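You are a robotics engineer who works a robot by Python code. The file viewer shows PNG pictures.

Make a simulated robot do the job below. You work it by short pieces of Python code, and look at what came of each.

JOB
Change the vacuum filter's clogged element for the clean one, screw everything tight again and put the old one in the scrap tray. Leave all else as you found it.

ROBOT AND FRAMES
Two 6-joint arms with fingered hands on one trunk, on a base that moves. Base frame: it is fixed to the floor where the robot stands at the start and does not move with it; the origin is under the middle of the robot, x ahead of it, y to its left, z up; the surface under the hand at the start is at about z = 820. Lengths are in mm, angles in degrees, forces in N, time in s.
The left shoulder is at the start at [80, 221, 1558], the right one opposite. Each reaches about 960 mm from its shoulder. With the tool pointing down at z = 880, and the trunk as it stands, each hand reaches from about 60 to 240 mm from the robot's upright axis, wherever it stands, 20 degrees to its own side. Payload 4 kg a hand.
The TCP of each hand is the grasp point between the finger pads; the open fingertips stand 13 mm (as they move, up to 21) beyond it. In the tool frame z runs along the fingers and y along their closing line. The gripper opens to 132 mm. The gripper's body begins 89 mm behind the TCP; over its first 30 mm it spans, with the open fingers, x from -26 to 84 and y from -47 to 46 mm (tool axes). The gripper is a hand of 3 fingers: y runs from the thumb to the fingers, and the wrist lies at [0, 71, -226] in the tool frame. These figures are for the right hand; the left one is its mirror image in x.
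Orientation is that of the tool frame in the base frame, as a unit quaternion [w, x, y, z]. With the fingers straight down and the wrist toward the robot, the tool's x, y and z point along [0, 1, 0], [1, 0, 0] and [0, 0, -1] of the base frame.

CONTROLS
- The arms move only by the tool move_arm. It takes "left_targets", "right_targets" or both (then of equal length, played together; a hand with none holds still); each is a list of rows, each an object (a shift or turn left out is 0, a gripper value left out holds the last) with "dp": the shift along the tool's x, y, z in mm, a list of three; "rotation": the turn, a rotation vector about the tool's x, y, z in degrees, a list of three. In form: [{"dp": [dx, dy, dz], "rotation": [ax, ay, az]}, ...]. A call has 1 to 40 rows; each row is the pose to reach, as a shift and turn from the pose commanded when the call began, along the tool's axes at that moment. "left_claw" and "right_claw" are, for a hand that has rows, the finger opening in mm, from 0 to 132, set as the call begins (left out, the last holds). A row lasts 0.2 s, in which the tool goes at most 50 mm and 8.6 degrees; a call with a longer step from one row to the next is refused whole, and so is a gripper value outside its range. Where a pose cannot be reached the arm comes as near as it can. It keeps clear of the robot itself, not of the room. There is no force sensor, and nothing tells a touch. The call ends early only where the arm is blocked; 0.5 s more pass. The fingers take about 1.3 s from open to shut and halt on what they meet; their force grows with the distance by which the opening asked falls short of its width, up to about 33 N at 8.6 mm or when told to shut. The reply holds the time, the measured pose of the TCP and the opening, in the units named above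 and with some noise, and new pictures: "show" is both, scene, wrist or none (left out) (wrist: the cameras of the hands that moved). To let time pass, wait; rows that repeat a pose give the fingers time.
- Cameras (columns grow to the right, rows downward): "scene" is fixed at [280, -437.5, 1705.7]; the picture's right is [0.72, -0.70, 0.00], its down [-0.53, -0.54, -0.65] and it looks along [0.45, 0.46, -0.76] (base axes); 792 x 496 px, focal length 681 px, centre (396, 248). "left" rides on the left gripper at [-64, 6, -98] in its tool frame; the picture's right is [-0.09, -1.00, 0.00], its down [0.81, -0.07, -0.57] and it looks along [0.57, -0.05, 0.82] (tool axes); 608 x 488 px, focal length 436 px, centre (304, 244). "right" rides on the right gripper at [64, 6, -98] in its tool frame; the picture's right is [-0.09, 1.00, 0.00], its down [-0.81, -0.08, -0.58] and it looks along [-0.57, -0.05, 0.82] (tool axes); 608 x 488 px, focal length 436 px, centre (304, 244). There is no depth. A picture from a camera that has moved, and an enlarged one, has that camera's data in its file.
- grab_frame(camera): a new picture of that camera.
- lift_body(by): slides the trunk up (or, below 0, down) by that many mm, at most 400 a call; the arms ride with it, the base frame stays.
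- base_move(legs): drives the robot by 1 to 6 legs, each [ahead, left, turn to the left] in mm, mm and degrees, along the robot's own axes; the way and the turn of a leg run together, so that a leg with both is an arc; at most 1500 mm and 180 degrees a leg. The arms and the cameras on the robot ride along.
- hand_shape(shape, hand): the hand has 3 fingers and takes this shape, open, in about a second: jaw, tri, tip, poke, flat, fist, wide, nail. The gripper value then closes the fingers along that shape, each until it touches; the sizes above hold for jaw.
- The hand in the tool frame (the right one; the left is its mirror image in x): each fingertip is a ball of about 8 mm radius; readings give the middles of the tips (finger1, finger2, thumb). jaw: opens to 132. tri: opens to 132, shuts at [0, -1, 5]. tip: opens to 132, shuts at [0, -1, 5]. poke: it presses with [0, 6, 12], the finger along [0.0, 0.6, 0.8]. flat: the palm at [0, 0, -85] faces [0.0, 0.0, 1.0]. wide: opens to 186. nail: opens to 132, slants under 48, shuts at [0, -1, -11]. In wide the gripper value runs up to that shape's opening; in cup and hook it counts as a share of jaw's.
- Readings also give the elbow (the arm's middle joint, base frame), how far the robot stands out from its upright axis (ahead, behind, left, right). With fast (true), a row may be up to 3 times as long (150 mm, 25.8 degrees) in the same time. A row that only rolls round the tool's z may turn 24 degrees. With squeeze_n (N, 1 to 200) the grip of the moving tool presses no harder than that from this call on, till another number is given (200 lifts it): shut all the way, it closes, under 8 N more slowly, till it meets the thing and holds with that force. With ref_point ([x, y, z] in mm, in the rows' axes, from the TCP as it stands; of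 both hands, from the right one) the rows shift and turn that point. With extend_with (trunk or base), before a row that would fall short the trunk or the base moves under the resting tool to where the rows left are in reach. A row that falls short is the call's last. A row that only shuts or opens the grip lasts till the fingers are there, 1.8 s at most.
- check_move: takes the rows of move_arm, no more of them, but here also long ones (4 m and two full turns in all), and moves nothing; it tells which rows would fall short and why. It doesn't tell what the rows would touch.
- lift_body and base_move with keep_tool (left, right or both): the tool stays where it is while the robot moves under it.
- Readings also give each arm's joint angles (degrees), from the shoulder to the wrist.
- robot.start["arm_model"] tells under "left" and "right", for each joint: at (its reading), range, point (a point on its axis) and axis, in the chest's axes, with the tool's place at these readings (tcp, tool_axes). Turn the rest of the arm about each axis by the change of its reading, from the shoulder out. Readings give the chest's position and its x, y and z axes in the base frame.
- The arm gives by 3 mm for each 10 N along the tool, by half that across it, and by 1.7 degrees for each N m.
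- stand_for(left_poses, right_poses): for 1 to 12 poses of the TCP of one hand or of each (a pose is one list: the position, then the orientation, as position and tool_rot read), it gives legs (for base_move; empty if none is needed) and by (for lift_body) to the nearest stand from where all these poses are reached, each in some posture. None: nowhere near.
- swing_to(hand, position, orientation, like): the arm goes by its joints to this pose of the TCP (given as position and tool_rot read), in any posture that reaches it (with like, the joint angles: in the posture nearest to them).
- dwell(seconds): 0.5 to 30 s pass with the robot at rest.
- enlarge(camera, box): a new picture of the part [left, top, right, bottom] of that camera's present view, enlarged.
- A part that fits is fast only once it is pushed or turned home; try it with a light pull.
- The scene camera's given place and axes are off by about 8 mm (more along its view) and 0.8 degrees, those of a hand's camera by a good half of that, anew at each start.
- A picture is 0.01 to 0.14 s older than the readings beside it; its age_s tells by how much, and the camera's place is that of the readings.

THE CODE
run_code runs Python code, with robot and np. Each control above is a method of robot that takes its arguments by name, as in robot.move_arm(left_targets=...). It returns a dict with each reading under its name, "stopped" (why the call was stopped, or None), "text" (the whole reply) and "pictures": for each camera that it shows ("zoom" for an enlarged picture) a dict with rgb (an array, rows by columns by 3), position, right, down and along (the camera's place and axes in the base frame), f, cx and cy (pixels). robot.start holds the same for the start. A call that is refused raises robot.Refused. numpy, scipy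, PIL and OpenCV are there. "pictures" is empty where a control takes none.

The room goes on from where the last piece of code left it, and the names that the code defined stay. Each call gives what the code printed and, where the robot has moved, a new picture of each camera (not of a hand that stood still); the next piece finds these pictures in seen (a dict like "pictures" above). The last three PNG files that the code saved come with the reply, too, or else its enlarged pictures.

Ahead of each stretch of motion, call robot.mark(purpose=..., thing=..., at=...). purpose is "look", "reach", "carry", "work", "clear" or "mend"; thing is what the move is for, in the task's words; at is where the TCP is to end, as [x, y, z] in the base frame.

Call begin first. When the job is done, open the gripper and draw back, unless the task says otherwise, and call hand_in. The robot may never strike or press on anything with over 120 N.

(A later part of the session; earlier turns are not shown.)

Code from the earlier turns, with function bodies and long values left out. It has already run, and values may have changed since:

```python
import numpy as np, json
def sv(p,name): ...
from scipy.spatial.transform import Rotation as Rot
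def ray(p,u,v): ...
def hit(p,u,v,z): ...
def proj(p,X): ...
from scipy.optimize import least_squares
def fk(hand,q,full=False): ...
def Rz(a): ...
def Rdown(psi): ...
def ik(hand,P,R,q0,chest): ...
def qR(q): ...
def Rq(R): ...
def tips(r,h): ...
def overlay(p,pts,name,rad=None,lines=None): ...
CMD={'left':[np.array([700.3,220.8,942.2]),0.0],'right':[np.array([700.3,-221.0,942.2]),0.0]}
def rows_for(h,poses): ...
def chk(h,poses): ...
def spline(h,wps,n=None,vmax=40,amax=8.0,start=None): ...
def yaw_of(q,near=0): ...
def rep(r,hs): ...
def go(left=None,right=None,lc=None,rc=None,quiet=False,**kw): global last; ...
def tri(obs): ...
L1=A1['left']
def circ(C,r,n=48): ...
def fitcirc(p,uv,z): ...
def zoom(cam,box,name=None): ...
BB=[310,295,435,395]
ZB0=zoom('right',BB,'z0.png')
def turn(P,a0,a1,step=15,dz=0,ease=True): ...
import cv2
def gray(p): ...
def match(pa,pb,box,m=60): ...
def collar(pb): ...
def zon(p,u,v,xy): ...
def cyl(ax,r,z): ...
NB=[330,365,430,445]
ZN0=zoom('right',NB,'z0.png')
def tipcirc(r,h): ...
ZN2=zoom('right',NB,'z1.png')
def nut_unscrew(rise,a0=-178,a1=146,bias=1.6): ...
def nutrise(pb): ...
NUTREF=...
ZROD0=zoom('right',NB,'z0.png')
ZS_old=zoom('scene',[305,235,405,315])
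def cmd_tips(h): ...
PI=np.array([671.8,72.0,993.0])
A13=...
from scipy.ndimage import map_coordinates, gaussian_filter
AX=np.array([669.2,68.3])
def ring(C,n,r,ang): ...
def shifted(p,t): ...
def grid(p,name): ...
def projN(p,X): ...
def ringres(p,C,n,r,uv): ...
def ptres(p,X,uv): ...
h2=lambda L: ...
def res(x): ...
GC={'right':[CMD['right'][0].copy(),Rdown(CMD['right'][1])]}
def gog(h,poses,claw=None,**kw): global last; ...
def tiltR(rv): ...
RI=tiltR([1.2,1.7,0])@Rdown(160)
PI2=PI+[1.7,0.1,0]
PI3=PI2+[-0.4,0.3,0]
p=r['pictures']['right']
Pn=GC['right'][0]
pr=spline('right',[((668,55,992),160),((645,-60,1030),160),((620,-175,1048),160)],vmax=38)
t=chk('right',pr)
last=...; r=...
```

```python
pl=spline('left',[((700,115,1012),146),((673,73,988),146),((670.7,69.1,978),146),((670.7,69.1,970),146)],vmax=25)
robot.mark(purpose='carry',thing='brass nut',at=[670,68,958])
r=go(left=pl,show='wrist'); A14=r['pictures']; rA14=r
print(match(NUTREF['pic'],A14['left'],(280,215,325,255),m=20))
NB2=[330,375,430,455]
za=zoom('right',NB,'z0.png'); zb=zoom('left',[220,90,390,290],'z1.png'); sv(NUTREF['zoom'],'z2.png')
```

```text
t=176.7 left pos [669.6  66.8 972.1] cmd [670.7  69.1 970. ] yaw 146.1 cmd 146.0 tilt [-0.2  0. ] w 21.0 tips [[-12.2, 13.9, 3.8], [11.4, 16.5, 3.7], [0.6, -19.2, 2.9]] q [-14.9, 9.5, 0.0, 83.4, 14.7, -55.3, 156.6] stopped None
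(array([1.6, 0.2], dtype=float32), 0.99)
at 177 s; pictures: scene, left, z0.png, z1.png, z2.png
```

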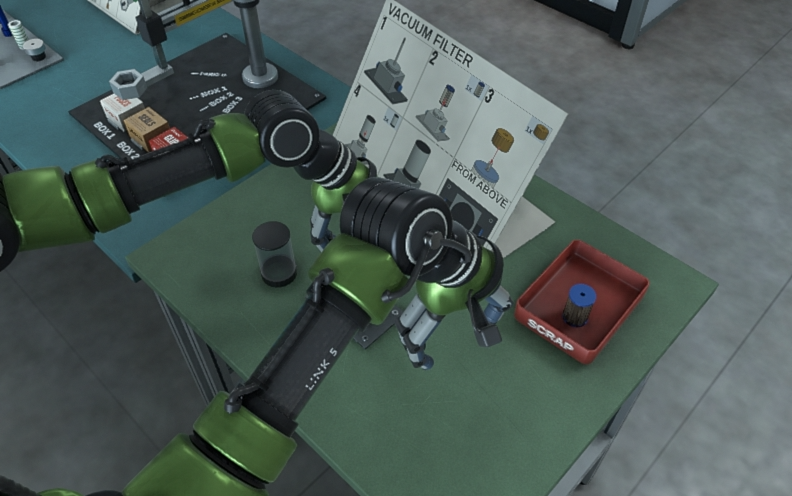

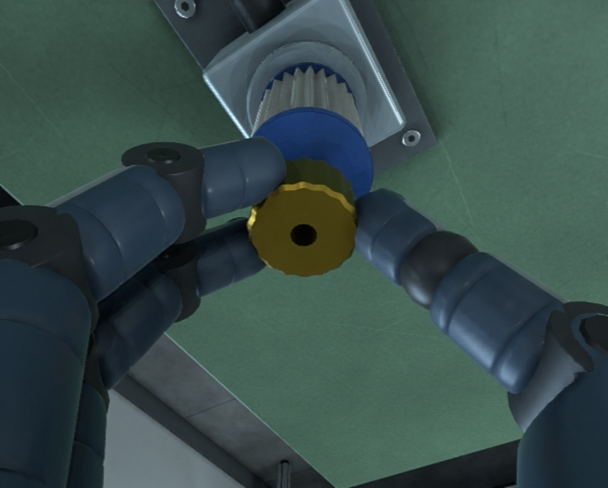

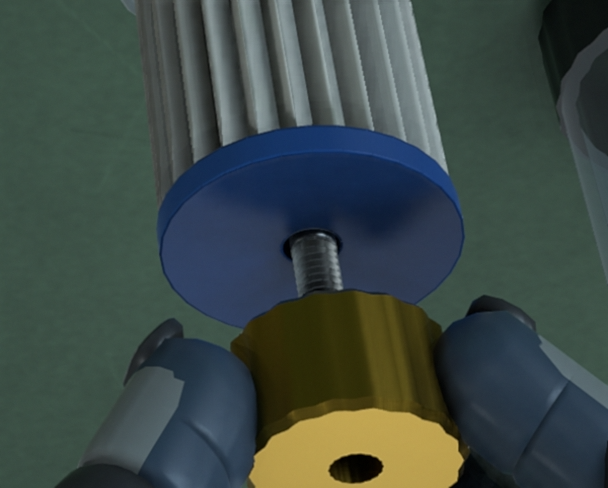

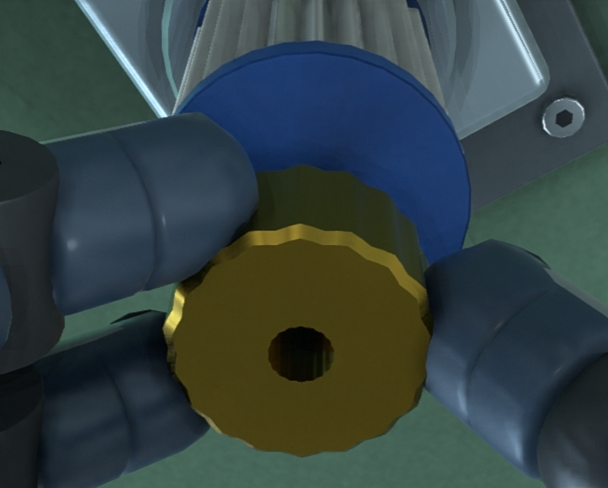

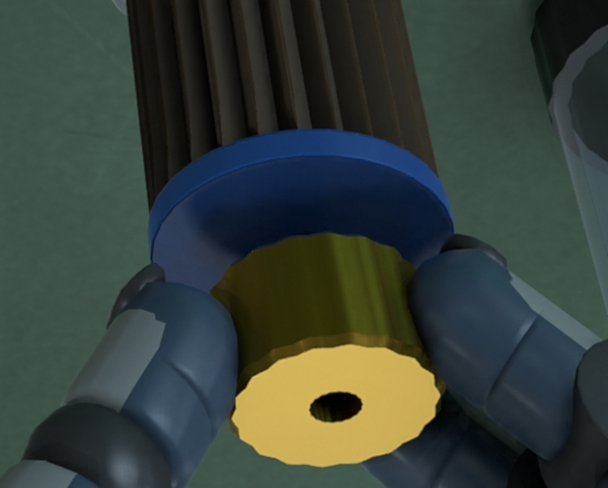

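```python
up=np.array([0,0,1.]); CT=np.r_[AX,941]
def res(x):
    N=x[:3]; n=np.array([x[3],x[4],1.]); n/=np.linalg.norm(n)
    qa=shifted(za,x[5:8]); qb=shifted(zb,x[8:11]); out=[]
    out+=list(2*ringres(qa,CT,up,20,[(161,247),(463,238),(312,152.5),(230,322),(430,297)]))
    out+=list(2*ptres(qa,CT,(313,247)))
    out+=list(2*ptres(qa,N,(356,468)))
    out+=list(ringres(qa,N-15*n,n,13.3,[(232,345),(280,305),(345,290),(400,298),(440,328)]))
    out+=list(2*ringres(qb,CT-[0,0,4],up,20,[(315,41),(240,58),(190,97),(385,58),(440,105)]))
    out+=list(2*ringres(qb,CT,up,20,[(470,190),(464,245)]))
    out+=list(2*ptres(qb,N,(300.5,354)))
    out+=list(ringres(qb,N-15*n,n,13.3,[(305,166),(350,172),(390,197),(260,172)]))
    out+=list(ringres(qb,N,n,12.3,[(302,239),(301,456),(178,350),(426,350)])*.5)
    out+=list((x[5:8]-[2,0,1])*.15)+list((x[8:11]-[-3,-2,-5])*.15)+list(np.degrees(x[3:5])*.15)
    return np.array(out)
s=least_squares(res,np.r_[AX,972,0,0,np.zeros(6)]); x=s.x
print('top off',x[:2]-AX,'z',x[2],'bottom off',x[:2]-AX-15*x[3:5],'tilt',np.degrees(x[3:5]),x[5:],np.sqrt(np.mean(s.fun**2)))
```

```text
top off [-0.8  0.2] z 971.7688506563534 bottom off [-0.6  0.4] tilt [-0.8 -0.5] [ 3.  -0.3  2.1 -3.  -2.8 -8. ] 0.3648295346075068
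at 177 s; pictures: none, as the robot has not moved
```

```python
ZN0_orig=ZN0
def nutrise(pb):
    s,m1=match(ZN0,pb,(215,140,350,185),m=25); c,mx=match(ZN0,pb,(285,335,360,390),m=130)
    X=np.array([667.2,68.6,956.]); k=proj(ZN0,X+[0,0,1])-proj(ZN0,X)
    return round(float((c-s)@k/(k@k)),2),mx,m1,c,s
# register with the blue top face edge
def blueedge(p):
    a=np.asarray(p['rgb']).astype(np.float32); m=np.clip((a[...,2]-np.maximum(a[...,0],a[...,1]))/np.maximum(a[...,2],20),0,.35)
    return cv2.GaussianBlur(m,(0,0),1.0)
def nutrise(pb):
    A=blueedge(ZN0); B=blueedge(pb); x0,y0,x1,y1=(190,110,350,165); m=25
    res_=cv2.matchTemplate(B[y0-m:y1+m,x0-m:x1+m],A[y0:y1,x0:x1],cv2.TM_CCOEFF_NORMED); _,m1,_,(i,j)=cv2.minMaxLoc(res_)
    sub=lambda l,c,r_: 0.5*(l-r_)/(l-2*c+r_)
    s=np.array([i-m+sub(*res_[j,i-1:i+2]),j-m+sub(*res_[j-1:j+2,i])])
    c,mx=match(ZN0,pb,(285,335,360,390),m=130)
    X=np.array([667.2,68.6,956.]); k=proj(ZN0,X+[0,0,1])-proj(ZN0,X)
    return round(float((c-s)@k/(k@k)),2),mx,round(m1,2),c,s
print(nutrise(ZN2))
PN2=np.array([671.5,68.7,0])
r=go(left=[(PN2+[0,0,z],146) for z in (968,965,962,959,956.5)],show='wrist')
z=zoom('right',NB,'z1.png'); print(nutrise(z)); print(match(A14['left'],r['pictures']['left'],(280,215,325,255),m=20))
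```

```text
(0.92, 1.0, 1.0, array([1.7, 5.3], dtype=float32), array([-0.1, -1.2], dtype=float32))
t=178.1 left pos [670.3  67.5 958.8] cmd [671.5  68.7 956.5] yaw 145.9 cmd 146.0 tilt [ 0.2 -0. ] w 21.5 tips [[-12.2, 13.9, 3.8], [11.4, 16.1, 4.7], [0.6, -19.2, 2.9]] q [-14.8, 9.6, 0.0, 81.3, 15.3, -53.0, 155.8] stopped None
(4.46, 0.99, 1.0, array([11.2, 25. ], dtype=float32), array([ 3.7, -6.8], dtype=float32))
(array([0.9, 0.3], dtype=float32), 0.99)
at 178 s; pictures: scene, left, z1.png
```

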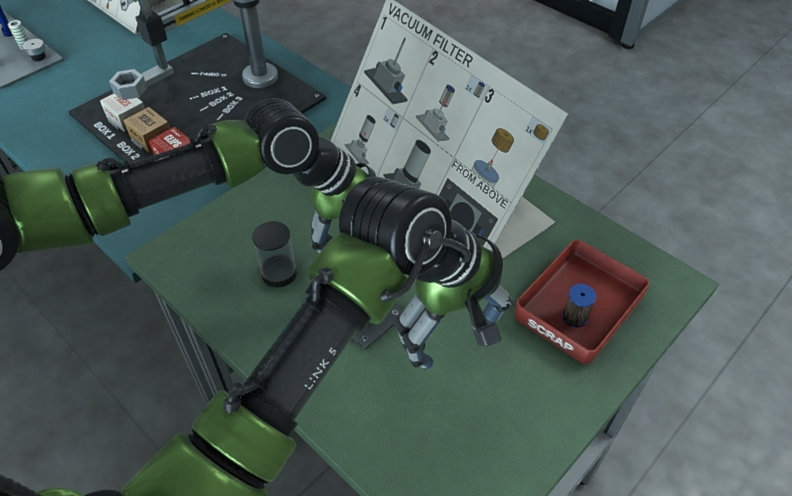

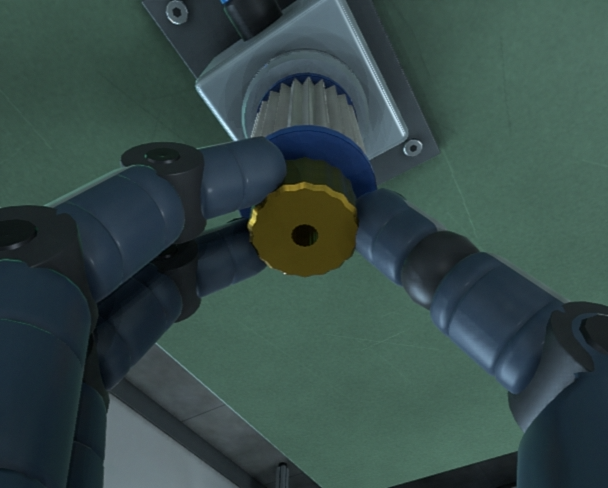

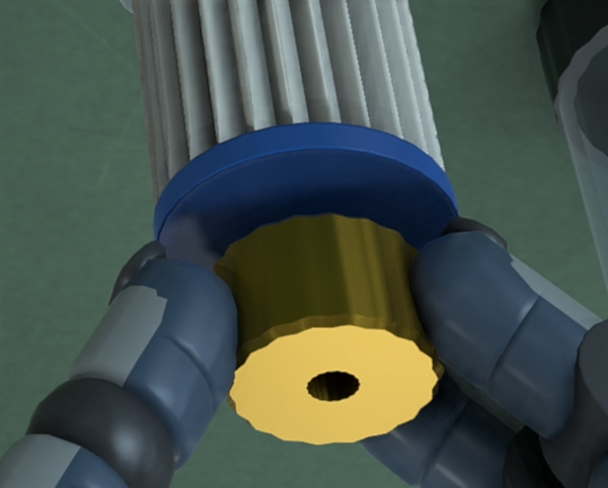

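```python
PNc=np.array([670.9,69.0,0])
robot.mark(purpose='work',thing='brass nut',at=[670,68,957])
pl=turn(PN2+[0,0,956.5],146,90,step=9)
pl=[(P+(PNc-PN2)*(i+1)/len(pl),a) for i,(P,a) in enumerate(pl)]
pl+=turn(PNc+[0,0,956.3],90,-178,step=14,dz=-0.8)
r=go(left=pl,show='wrist')
z=zoom('right',NB,'z1.png'); print(nutrise(z))
```

```text
t=184.5 left pos [668.3  68.6 959.1] cmd [670.9  69.  955.5] yaw -178.2 cmd -178.0 tilt [-0.   0.2] w 21.5 tips [[-12.2, 13.9, 3.8], [11.4, 16.1, 4.7], [0.6, -19.2, 2.9]] q [-20.5, 9.7, 0.0, 80.9, -18.0, -54.0, -151.9] stopped None
(3.51, 0.99, 1.0, array([11.3, 20.7], dtype=float32), array([ 3.5, -4.1], dtype=float32))
at 185 s; pictures: scene, left, z1.png
```

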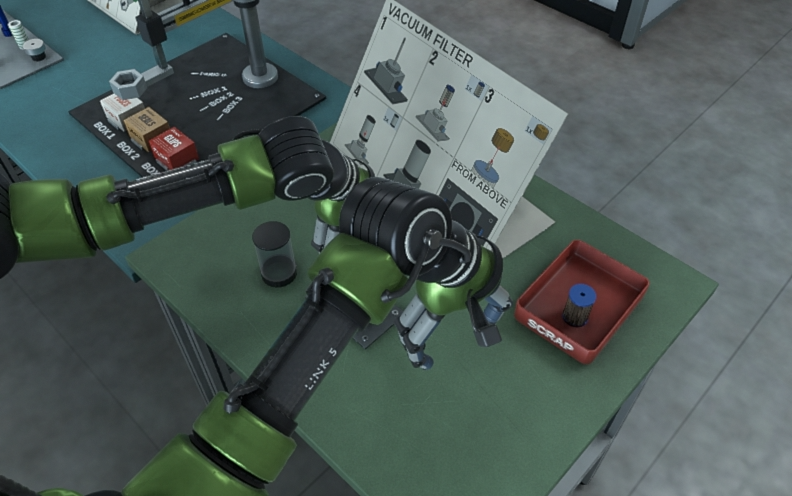

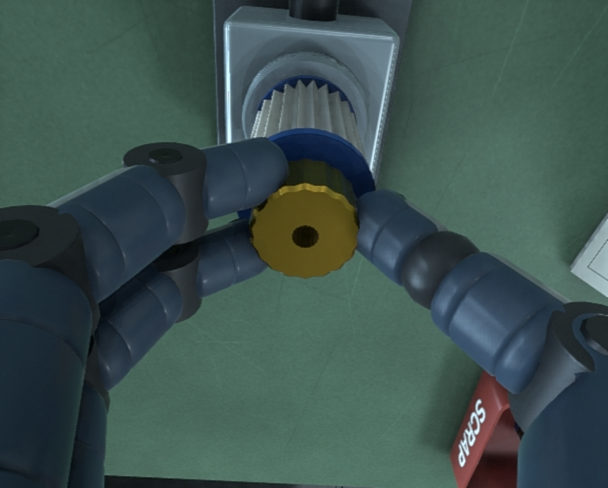

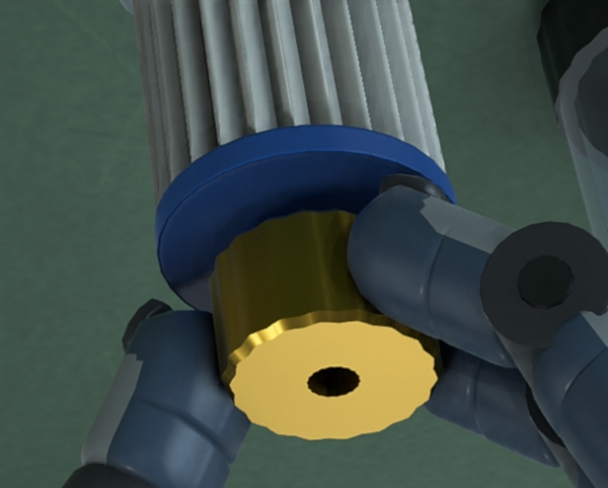

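```python
def nut_screw(rise,a0=146,a1=-178,sq=20,step=15):
    zg=956.3+max(0,rise-1.0)*0.6
    P=PNc+[0,0,zg]
    go(left=[(P,CMD['left'][1])]*2+turn(P,CMD['left'][1],a0,step=20),lc=40,quiet=True)
    r=go(left=[(P,a0)],lc=0,squeeze_n=sq,quiet=True)
    c0=nutrise(zoom('right',NB))
    r=go(left=turn(P,a0,a1,step=step,dz=(a1-a0)/360),show='wrist')
    z=zoom('right',NB,'z1.png'); c=nutrise(z)
    print('before',c0[:3],'after',c,'expected',round(c0[0]+(a1-a0)/360,2),tipcirc(r,'left'))
    return c0[0],c[0],abs(c[0]-c0[0]-(a1-a0)/360)<0.3
rise=3.5
for i in range(3):
    b,rise,ok=nut_screw(rise)
    if not ok: break
```

```text
t=196.5 left pos [669.8  66.1 957.8] cmd [670.9  69.  956.9] yaw -178.4 cmd -178.0 tilt [-0.1  0.4] w 20.7 tips [[-12.2, 14.9, 4.7], [11.7, 14.1, 4.9], [-0.8, -20.0, 2.9]] q [-20.6, 9.8, 0.0, 80.9, -17.9, -54.2, -152.1] stopped None
before (3.52, 0.99, 1.0) after (2.6, 1.0, 1.0, array([13.1, 18.2], dtype=float32), array([ 6.8, -0.1], dtype=float32)) expected 2.62 (array([-0.8, -0.7]), np.float64(19.3256794382012))
t=208.8 left pos [669.4  68.1 958.7] cmd [670.9  69.  956.4] yaw -178.2 cmd -178.0 tilt [0.2 0.1] w 20.7 tips [[-12.1, 15.1, 5.5], [12.1, 14.4, 5.0], [-0.2, -19.2, 2.4]] q [-20.4, 9.6, 0.0, 81.1, -17.7, -53.8, -152.1] stopped None
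before (2.65, 0.99, 1.0) after (1.69, 0.99, 1.0, array([10.6, 10.4], dtype=float32), array([ 4.9, -1.2], dtype=float32)) expected 1.75 (array([-0.4, -0.1]), np.float64(19.136363381644045))
t=221.3 left pos [668.8  67.9 957.5] cmd [670.9  69.  955.8] yaw -178.4 cmd -178.0 tilt [0.3 0.3] w 21.5 tips [[-11.8, 15.2, 4.5], [12.3, 14.0, 5.5], [0.5, -19.6, 3.1]] q [-20.5, 9.6, 0.0, 80.9, -17.9, -53.7, -152.1] stopped None
before (1.73, 0.99, 1.0) after (0.8, 0.99, 1.0, array([9.4, 3.5], dtype=float32), array([ 6.1, -1.8], dtype=float32)) expected 0.83 (array([-0.5, -0.4]), np.float64(19.247518352942276))
at 221 s; pictures: scene, z1.png
```

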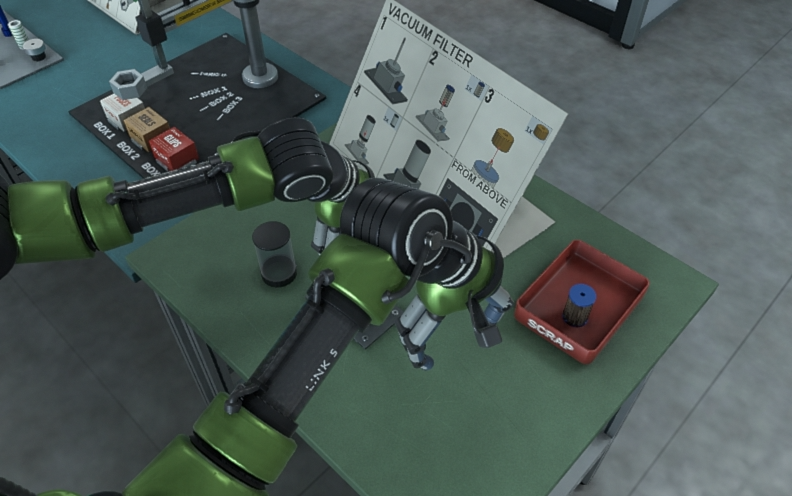

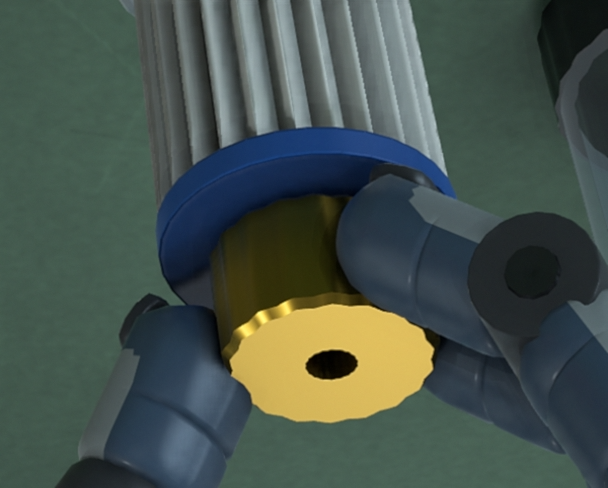

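```python
NZ=[240,170,370,295]
def nutphase(p,ztop):
    a=np.asarray(p['rgb']).astype(np.float32)
    gold=np.clip((a[...,0]-a[...,2])/np.maximum(a[...,0],10),0,1)
    g=cv2.GaussianBlur(a[...,0],(0,0),3)
    # hole = dark blob near the middle
    sub=g[170:330,220:390]; th=(sub.min()+np.median(sub))/2; ys,xs=np.nonzero(sub<th); u,v=xs.mean()+220,ys.mean()+170
    C=hit(p,u,v,ztop); yaw=np.degrees(np.arctan2(p['right'][1],p['right'][0]))
    ang=np.arange(0,360,1.0); rr=np.arange(11.0,16.5,0.1); prof=[]
    for t in ang:
        X=C+np.outer(rr,[np.cos(np.radians(t+yaw)),np.sin(np.radians(t+yaw)),0]); uv=projN(p,X)
        prof.append((map_coordinates(gold,[uv[:,1],uv[:,0]],order=1)>0.45).sum()*0.1+11)
    return np.array(prof),(round(u,1),round(v,1))
P=PNc+[0,0,956.2]
go(left=[(P,-178)]*2+turn(P,-178,146,step=20),lc=40,quiet=True)
r=go(left=[(P,146)],lc=0,squeeze_n=40,quiet=True)
zp=zoom('left',NZ,'z0.png'); pr0,uv=nutphase(zp,957); print(uv,nutrise(zoom('right',NB))[:3])
r=go(left=turn(P,146,16,step=13,dz=-0.35))
zp1=zoom('left',NZ,'z1.png'); pr1,uv=nutphase(zp1,957); print(uv,nutrise(zoom('right',NB,'z2.png'))[:3])
def ph(prof,n,a0=215,a1=325):
    t=np.arange(a0,a1); y=prof[a0:a1]-np.polyval(np.polyfit(t,prof[a0:a1],2),t)
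    c=(y*np.exp(-1j*np.radians(t)*n)).mean(); return round(abs(c),3),round(-np.degrees(np.angle(c))/n,1)
print([(n,ph(pr0,n),ph(pr1,n)) for n in (16,18,20,22,24)])
```

```text
(np.float64(307.4), np.float64(226.6)) (0.82, 0.99, 1.0)
t=231.2 left pos [668.9  67.2 956.1] cmd [670.9  69.  955.9] yaw 16.0 cmd 16.0 tilt [ 0.2 -0.1] w 20.4 tips [[-11.9, 15.2, 4.3], [11.8, 14.9, 3.7], [0.3, -18.1, 3.3]] q [-13.5, 34.0, 0.0, 44.1, 20.2, -112.5, 31.5] stopped None
(np.float64(303.4), np.float64(233.8)) (0.45, 0.99, 1.0)
[(16, (np.float64(0.03), np.float64(9.4)), (np.float64(0.064), np.float64(9.6))), (18, (np.float64(0.102), np.float64(-1.2)), (np.float64(0.106), np.float64(-1.0))), (20, (np.float64(0.085), np.float64(7.6)), (np.float64(0.06), np.float64(8.3))), (22, (np.float64(0.017), np.float64(-2.4)), (np.float64(0.007), np.float64(-7.7))), (24, (np.float64(0.013), np.float64(-2.2)), (np.float64(0.014), np.float64(-0.0)))]
at 231 s; pictures: scene, left, z0.png, z1.png, z2.png
```

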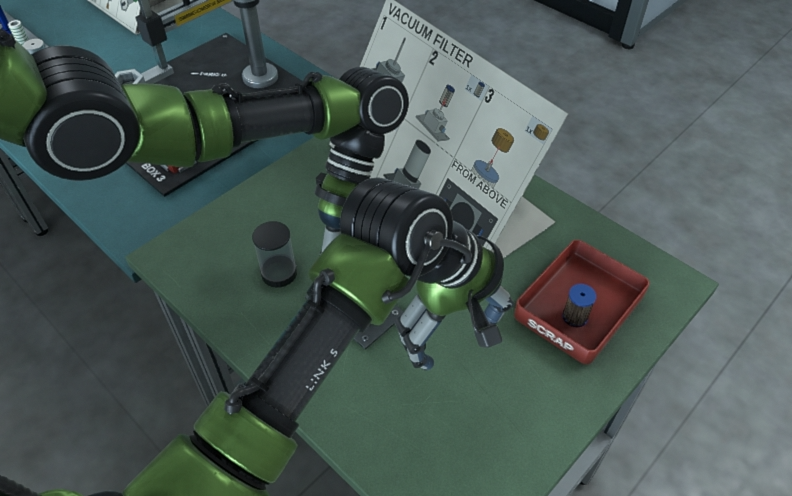

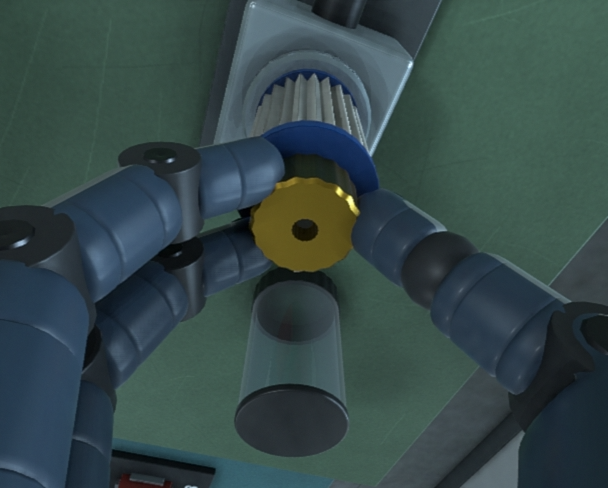

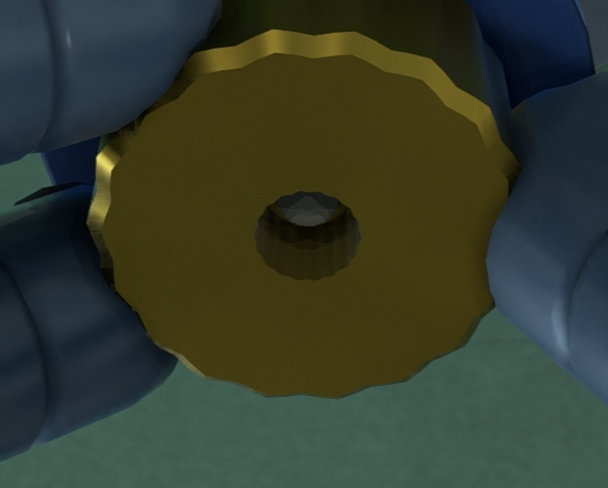

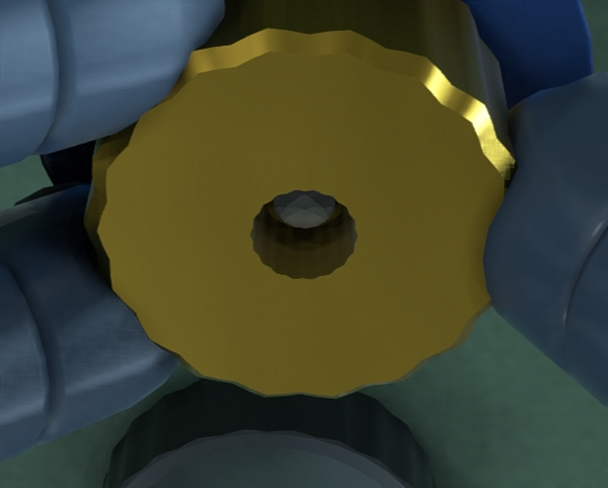

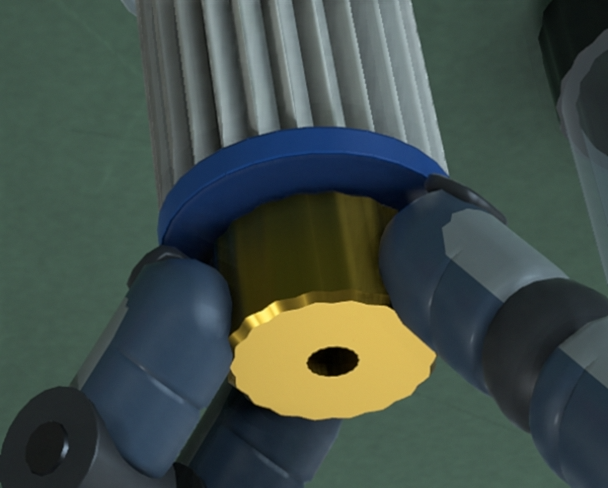

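```python
ph0=ph(pr1,18)[1]; a=16
for i in range(6):
    r=go(left=[(CMD['left'][0],a-10),(CMD['left'][0],a-20),(CMD['left'][0],a-30)]); a-=30
    zp=zoom('left',NZ,'z1.png'); pr_,uv=nutphase(zp,957); am,p1=ph(pr_,18)
    d=(p1-ph0+10)%20-10
    print(a,'knurl shift',round(d,1),am,uv,nutrise(zoom('right',NB,'z2.png'))[:3])
    if abs(d)>3: break
```

```text
t=232.3 left pos [668.6  67.6 956. ] cmd [670.9  69.  955.9] yaw -14.1 cmd -14.0 tilt [-0.2 -0.3] w 20.5 tips [[-11.9, 15.2, 4.3], [11.8, 14.9, 3.7], [0.6, -18.9, 3.1]] q [-16.9, 37.3, 0.0, 38.2, 2.3, -115.3, 3.0] stopped None
-14 knurl shift 0.3 0.105 (np.float64(303.2), np.float64(233.4)) (0.39, 1.0, 1.0)
t=233.5 left pos [668.9  67.  956.4] cmd [670.9  69.  955.9] yaw -43.9 cmd -44.0 tilt [-0.3 -0.2] w 20.5 tips [[-11.9, 15.2, 4.3], [11.8, 14.9, 3.7], [0.6, -18.9, 3.1]] q [-20.4, 35.4, 0.0, 41.6, -16.0, -113.6, -25.1] stopped None
-44 knurl shift 1.8 0.111 (np.float64(302.3), np.float64(234.6)) (0.36, 0.99, 1.0)
t=234.7 left pos [671.1  68.9 956.5] cmd [670.9  69.  955.9] yaw -73.7 cmd -74.0 tilt [-0.1 -0.2] w 20.6 tips [[-11.5, 16.9, 5.5], [11.5, 12.6, 3.6], [0.6, -18.9, 3.1]] q [-23.2, 29.8, 0.0, 51.2, -30.9, -106.3, -52.5] stopped None
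-74 knurl shift -2.3 0.088 (np.float64(302.2), np.float64(200.4)) (0.44, 0.79, 0.98)
t=236.1 left pos [673.9  66.8 956.3] cmd [670.9  69.  955.9] yaw -104.0 cmd -104.0 tilt [ 0.5 -0.1] w 19.4 tips [[-12.3, 17.5, 5.3], [12.7, 7.9, 3.1], [-0.4, -17.7, 2.7]] q [-25.2, 23.1, 0.0, 62.1, -39.4, -93.0, -77.8] stopped None
-104 knurl shift -8.7 0.0 (np.float64(298.5), np.float64(268.9)) (-19.58, 0.5, 1.0)
at 236 s; pictures: scene, left, z1.png, z2.png
```

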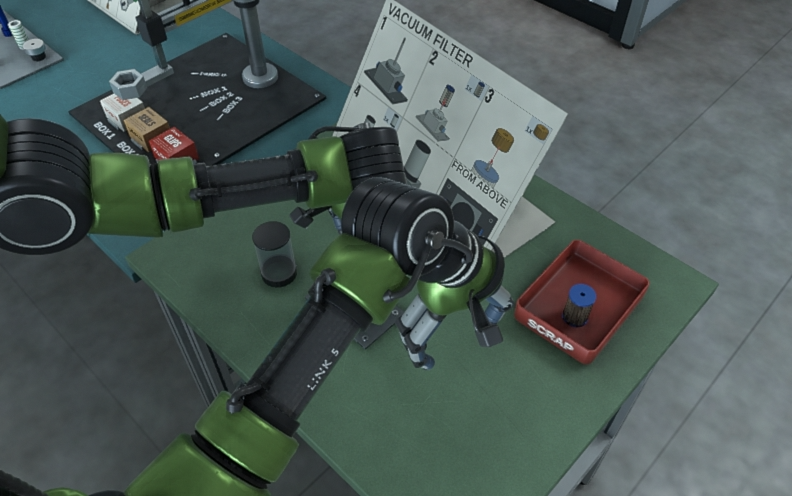

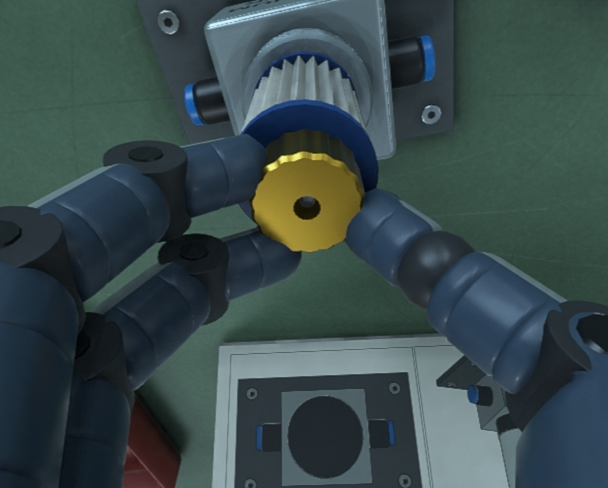

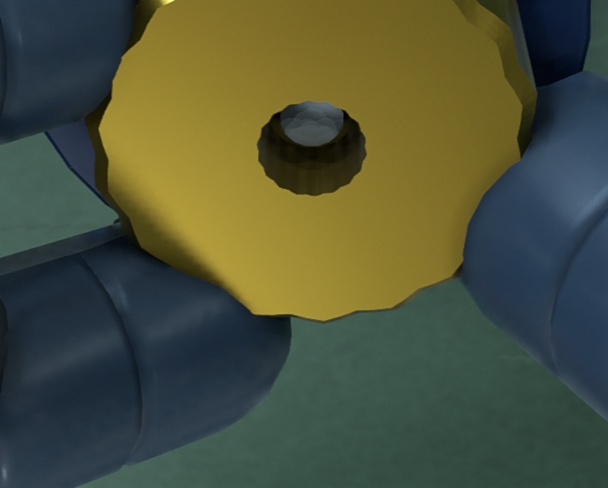

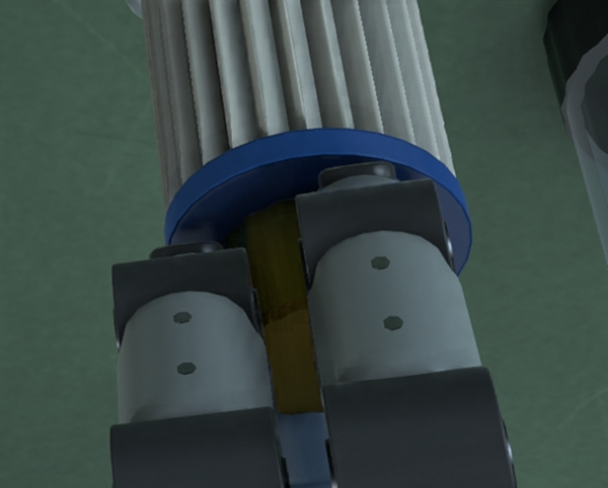

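```python
robot.mark(purpose='clear',thing='brass nut',at=[672,72,986])
P=CMD['left'][0]
r=go(left=[(P,-104)]*3+[(P+[0,0,8],-104),(P+[0,0,20],-104),(P+[1,3,29],-104)],lc=50,show='wrist')
z=zoom('right',NB,'z1.png'); print(nutrise(z)); sv(ZN0,'z0.png')
pl=spline('left',[((684,125,982),-90),((690,158,958),-50),((692,168,948),-5),((675,180,948),60),((632,202,948),130),((624,206,945),146)],vmax=25,amax=8.4)
print(len(pl),chk('left',pl))
```

```text
t=238.6 left pos [668.   70.2 985.3] cmd [671.9  72.  984.9] yaw -104.3 cmd -104.0 tilt [ 0.1 -0. ] w 49.4 tips [[-11.8, 32.1, 4.9], [12.0, 33.7, 5.8], [0.2, -35.4, 4.3]] q [-24.9, 21.7, 0.0, 68.9, -39.6, -97.2, -81.9] stopped None
(0.3, 0.76, 1.0, array([ 9.3, -1.6], dtype=float32), array([ 4.1, -3. ], dtype=float32))
31 every row is in reach
left fingertips at the last pose, as now bent (base frame): [[603.0, 233.0, 941.0], [588.0, 214.0, 940.0], [651.0, 186.0, 942.0]]
at 239 s; pictures: scene, left, z1.png, z0.png
```

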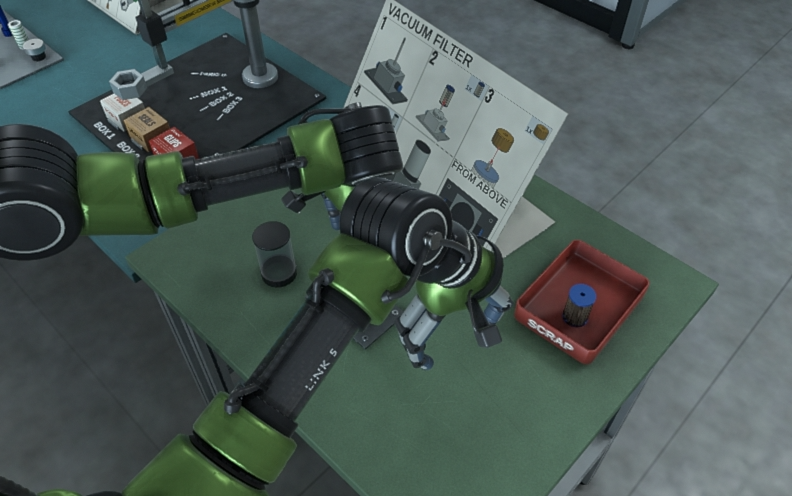

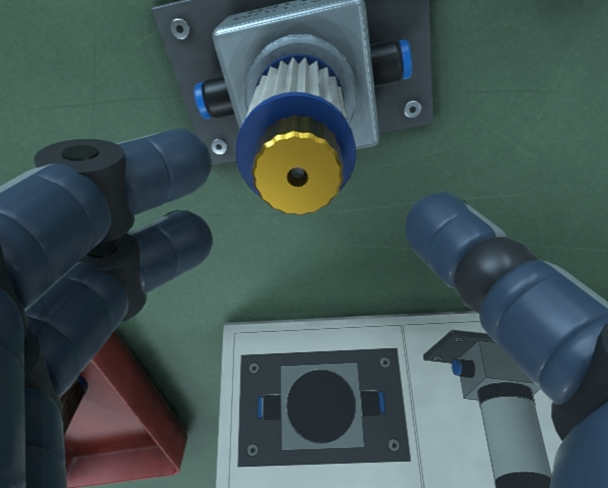

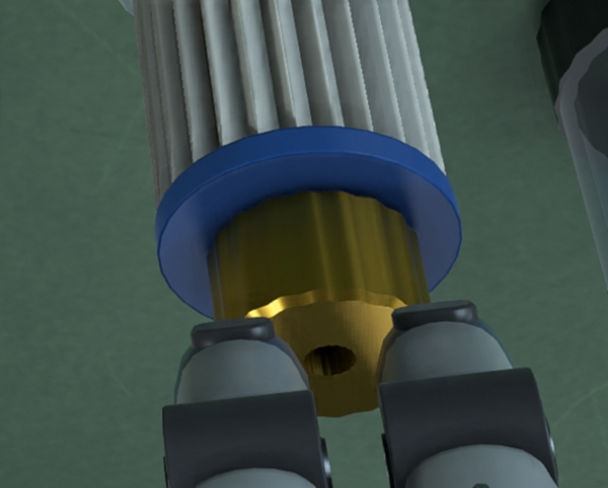

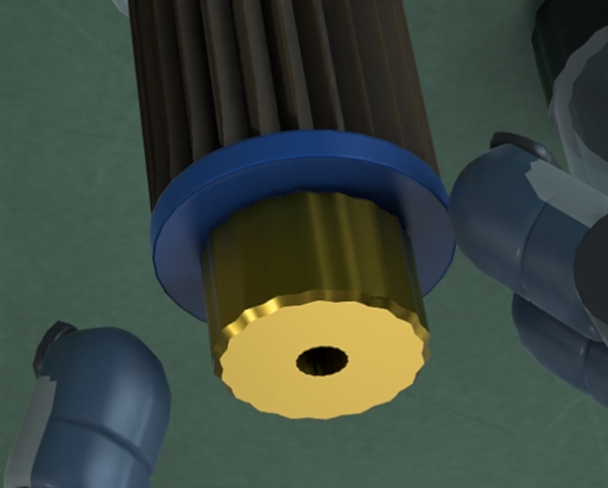

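```python
robot.mark(purpose='reach',thing='filter bowl',at=[623,205,888])
r=go(left=pl,lc=84,show='wrist'); A15=r['pictures']
z=zoom('right',NB,'z1.png'); print(nutrise(z))
z=zoom('left',[200,30,420,250],'z0.png'); ZBW=z
```

```text
t=245.6 left pos [622.2 206.4 947.6] cmd [624. 206. 945.] yaw 146.1 cmd 146.0 tilt [ 0.1 -0.4] w 84.9 tips [[-12.3, 48.6, 5.2], [11.4, 48.5, 5.7], [-0.1, -51.4, 5.1]] q [3.9, 0.1, 0.0, 90.5, 27.4, -59.9, 134.9] stopped None
(0.42, 0.99, 1.0, array([ 8.7, -2.4], dtype=float32), array([ 5.3, -4.9], dtype=float32))
at 246 s; pictures: scene, left, z1.png, z0.png
```

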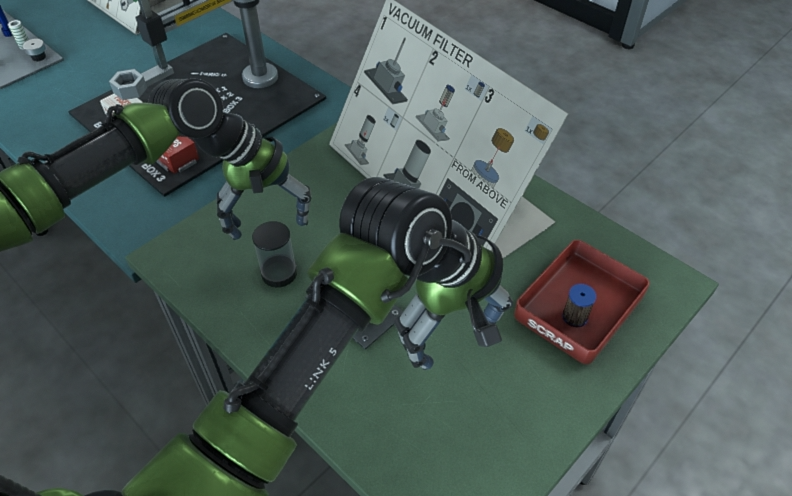

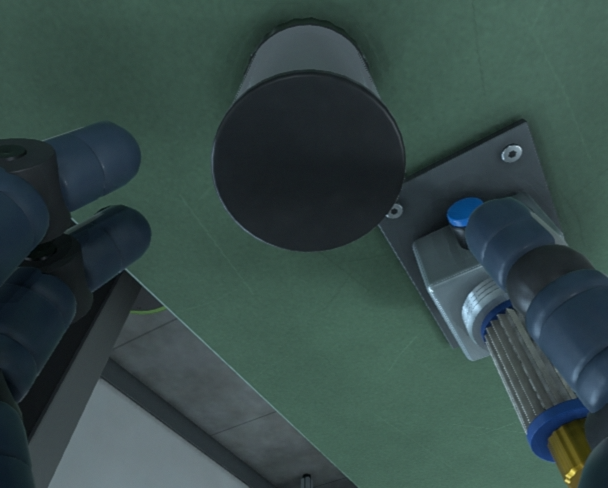

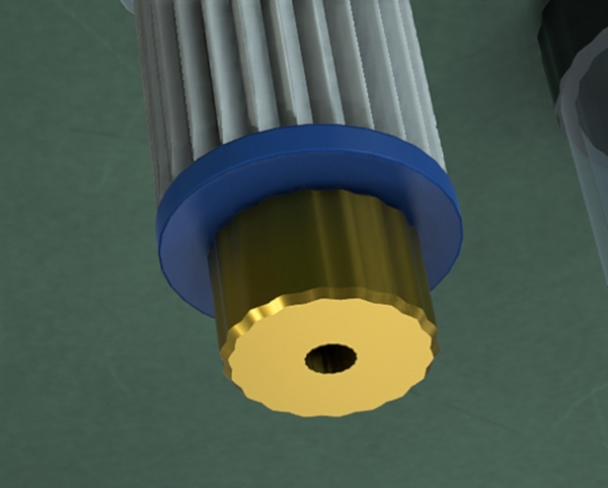

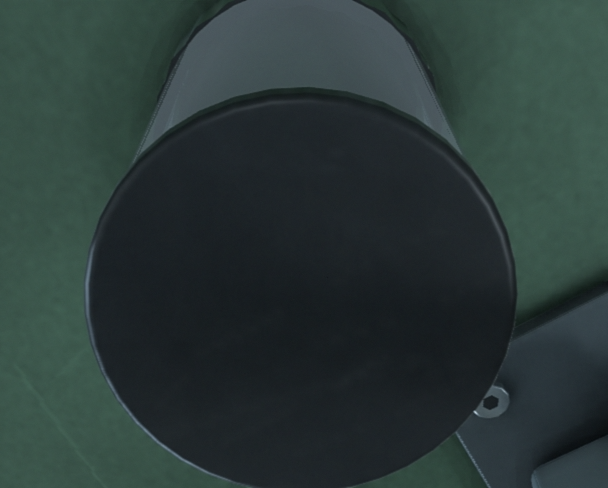

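```python
p=A15['left']; c,rad=fitcirc(p,[(212,160),(406,160),(309,251),(309,73)],915.3); print(c,rad,np.array(last['left_position']))
c1,r1=fitcirc(L1,[(219,132),(392,132),(305,217),(305,49)],965); e=Rz(146+178)[:2,:2]@(np.array([669.6,66.8])-c1); print(c+e, c+e-np.array(last['left_position'][:2]))
PG=np.array([624.3,206.0,887.5])
r=go(left=[(PG+[0,0,42],146),(PG+[0,0,20],146),(PG+[0,0,6],146),(PG,146)],lc=76,show='wrist'); sv(r['pictures']['left'],'z0.png')
r=go(left=[(PG,146)],lc=0,squeeze_n=20,show='wrist'); A16=r['pictures']; print(tipcirc(r,'left'))
```

```text
[625.1 206.5] 31.320333724921166 [622.2 206.4 947.6]
[621.5 203.8] [-0.7 -2.6]
t=246.9 left pos [623.8 206.8 890. ] cmd [624.3 206.  887.5] yaw 146.0 cmd 146.0 tilt [ 0.2 -0.4] w 75.7 tips [[-11.7, 45.0, 5.0], [11.6, 45.0, 4.7], [0.1, -47.6, 5.2]] q [4.0, 1.9, 0.0, 78.8, 30.8, -51.2, 128.9] stopped None
t=248.6 left pos [623.3 207.1 889.6] cmd [624.3 206.  887.5] yaw 146.0 cmd 146.0 tilt [ 0.1 -0.4] w 51.8 tips [[-12.3, 33.9, 5.1], [12.6, 34.6, 4.9], [0.1, -32.2, 3.0]] q [4.0, 1.8, 0.0, 78.8, 30.8, -51.3, 128.8] stopped None
(array([1.1, 2.2]), np.float64(34.40468683143372))
at 249 s; pictures: scene, left, z0.png
```

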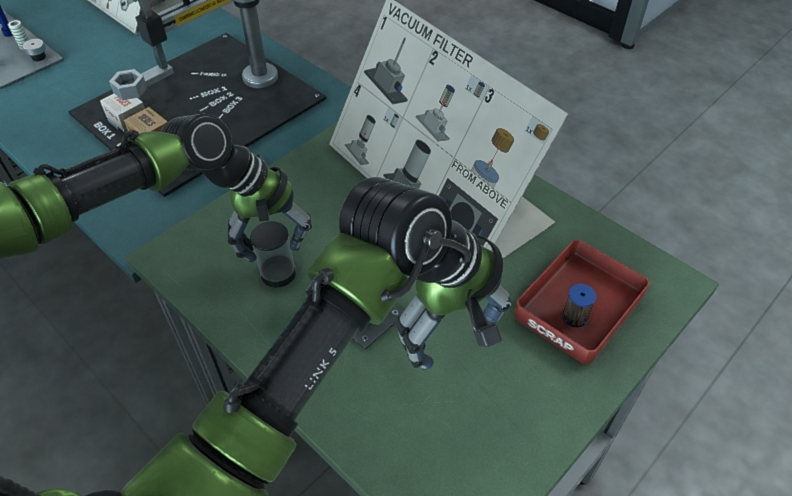

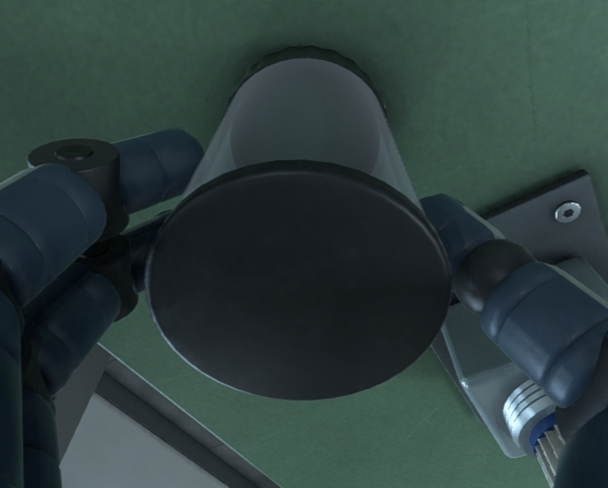

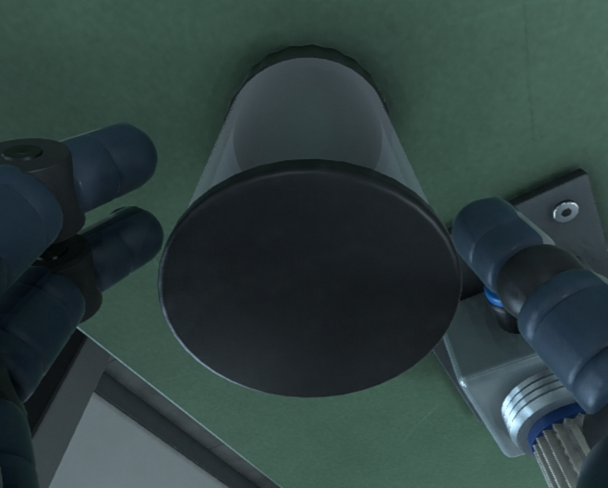

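```python
PBc=np.array([671.5,68.6,0])
pl=spline('left',[((624.5,205.5,910),146),((628,198,965),146),((642,160,1030),146),((663,95,1050),146),(PBc+[0,0,1042],146)],vmax=25)
t=chk('left',pl); print(t)
robot.mark(purpose='carry',thing='filter bowl',at=[670,68,948])
r=go(left=pl,show='wrist'); p=r['pictures']['left']
d1=match(A16['left'],p,(240,150,360,185),m=20); print(d1, match(A16['left'],p,(140,250,175,320),m=20))
z=zoom('right',[320,368,440,488],'z0.png')
```

```text
every row is in reach
left fingertips at the last pose, as now bent (base frame): [[648.0, 97.0, 1038.0], [634.0, 78.0, 1038.0], [697.0, 49.0, 1040.0]]
t=251.4 left pos [ 669.2   68.1 1044.1] cmd [ 671.5   68.6 1042. ] yaw 145.9 cmd 146.0 tilt [-0.1 -0.1] w 51.6 tips [[-12.3, 33.9, 5.1], [12.6, 34.6, 4.9], [0.1, -32.2, 3.0]] q [-14.6, 9.9, 0.0, 95.1, 13.4, -67.1, 159.6] stopped None
(array([-0.6,  0. ], dtype=float32), 0.95) (array([0.3, 0.1], dtype=float32), 0.83)
at 251 s; pictures: scene, left, z0.png
```

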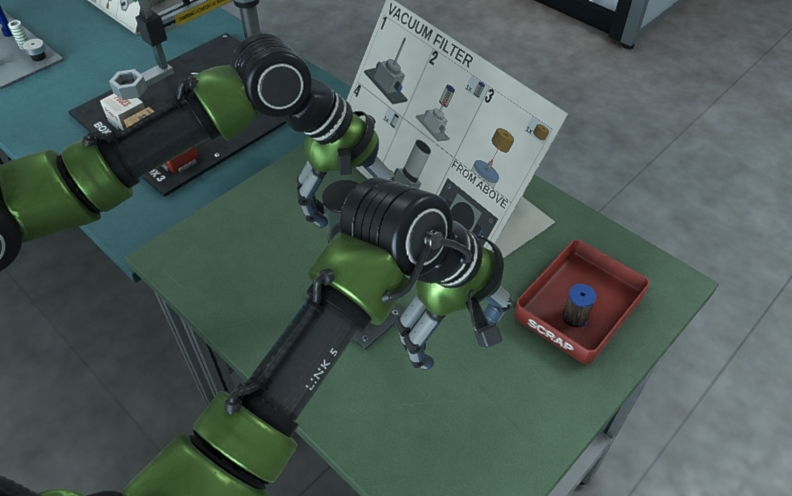

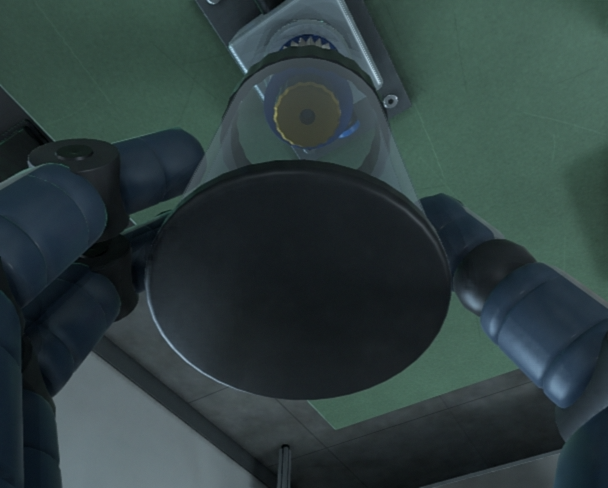

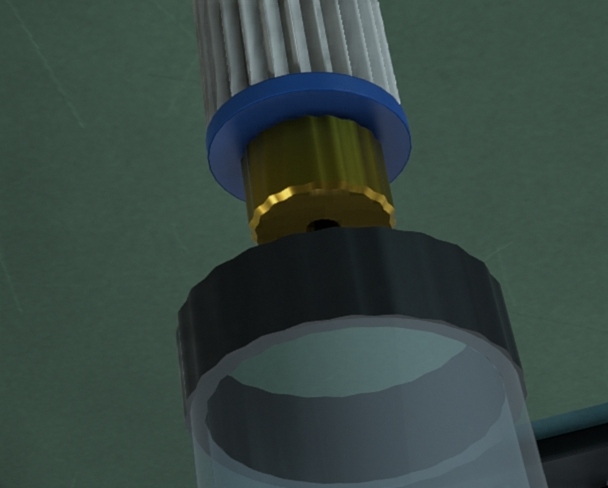

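```python
r=go(left=[(PBc+[0,0,z],146) for z in (1034,1018,1000,982,967,958,953)],show='wrist'); A17=r['pictures']
def collar(pb):
    s,_=match(ZB0,pb,(45,130,110,190)); c,mx=match(ZB0,pb,(200,150,390,190),m=90)
    X=np.array([664,40,884.]); k=proj(ZB0,X+[0,0,1])-proj(ZB0,X)
    return round(float((c-s)@k/(k@k)),2),mx,c-s
zb=zoom('right',BB,'z1.png'); print(collar(zb)); ZBa=zb
ZLa=zoom('left',[200,0,420,176],'z0.png')
```

```text
t=253.2 left pos [670.   67.8 953.7] cmd [671.5  68.6 953. ] yaw 145.9 cmd 146.0 tilt [-0.  -0.2] w 51.2 tips [[-12.7, 33.4, 5.2], [12.0, 33.7, 5.5], [0.0, -34.2, 2.6]] q [-14.7, 9.6, 0.0, 80.4, 15.6, -52.5, 155.4] stopped None
(15.73, 0.94, array([14.4, 64.5], dtype=float32))
at 253 s; pictures: scene, left, z1.png, z0.png
```

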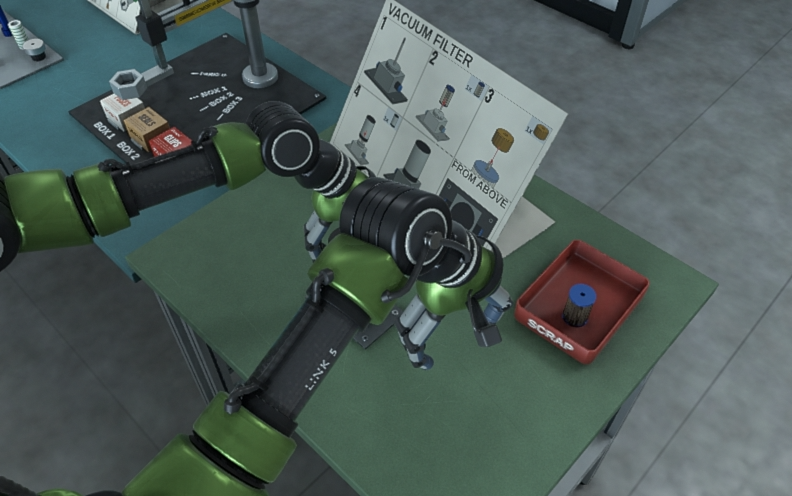

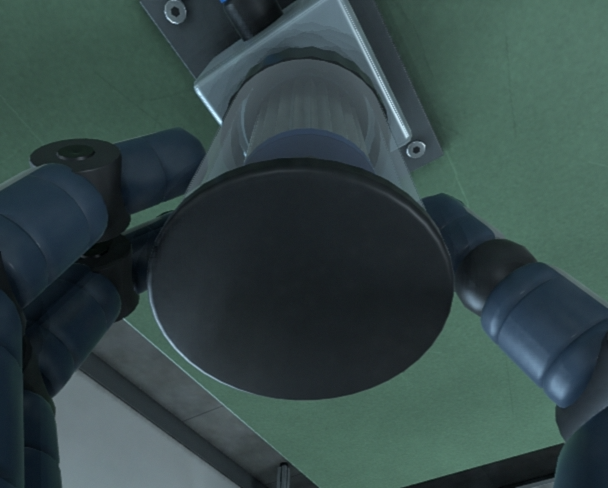

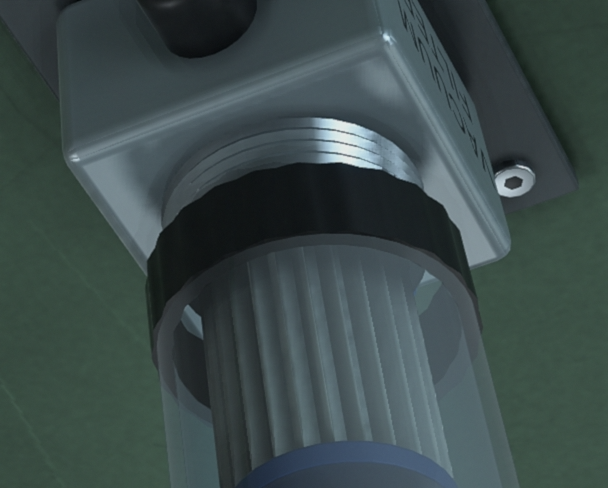

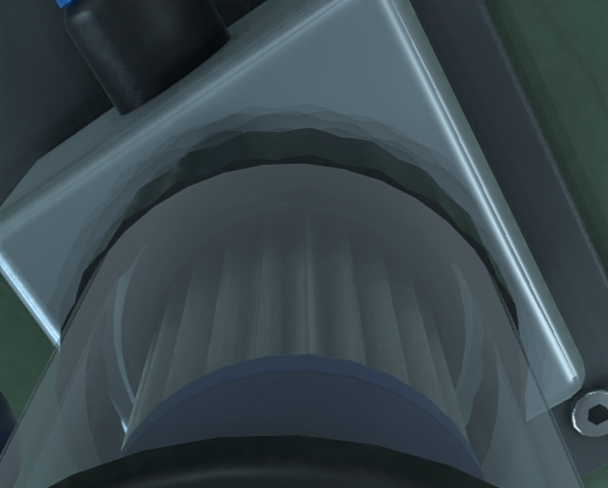

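```python
r=go(left=[(PBc+[0,0,z],146) for z in (950.5,948,946,944.5)],show='wrist')
zb=zoom('right',BB,'z1.png'); print(collar(zb))
```

```text
t=254.4 left pos [669.1  67.  947.6] cmd [671.5  68.6 944.5] yaw 145.9 cmd 146.0 tilt [ 0.2 -0.1] w 51.4 tips [[-12.7, 33.4, 5.2], [12.0, 33.7, 5.5], [-0.2, -33.8, 4.1]] q [-14.7, 9.8, 0.0, 79.1, 15.8, -51.3, 155.0] stopped None
(9.02, 0.94, array([ 5.6, 37.4], dtype=float32))
at 254 s; pictures: scene, left, z1.png
```

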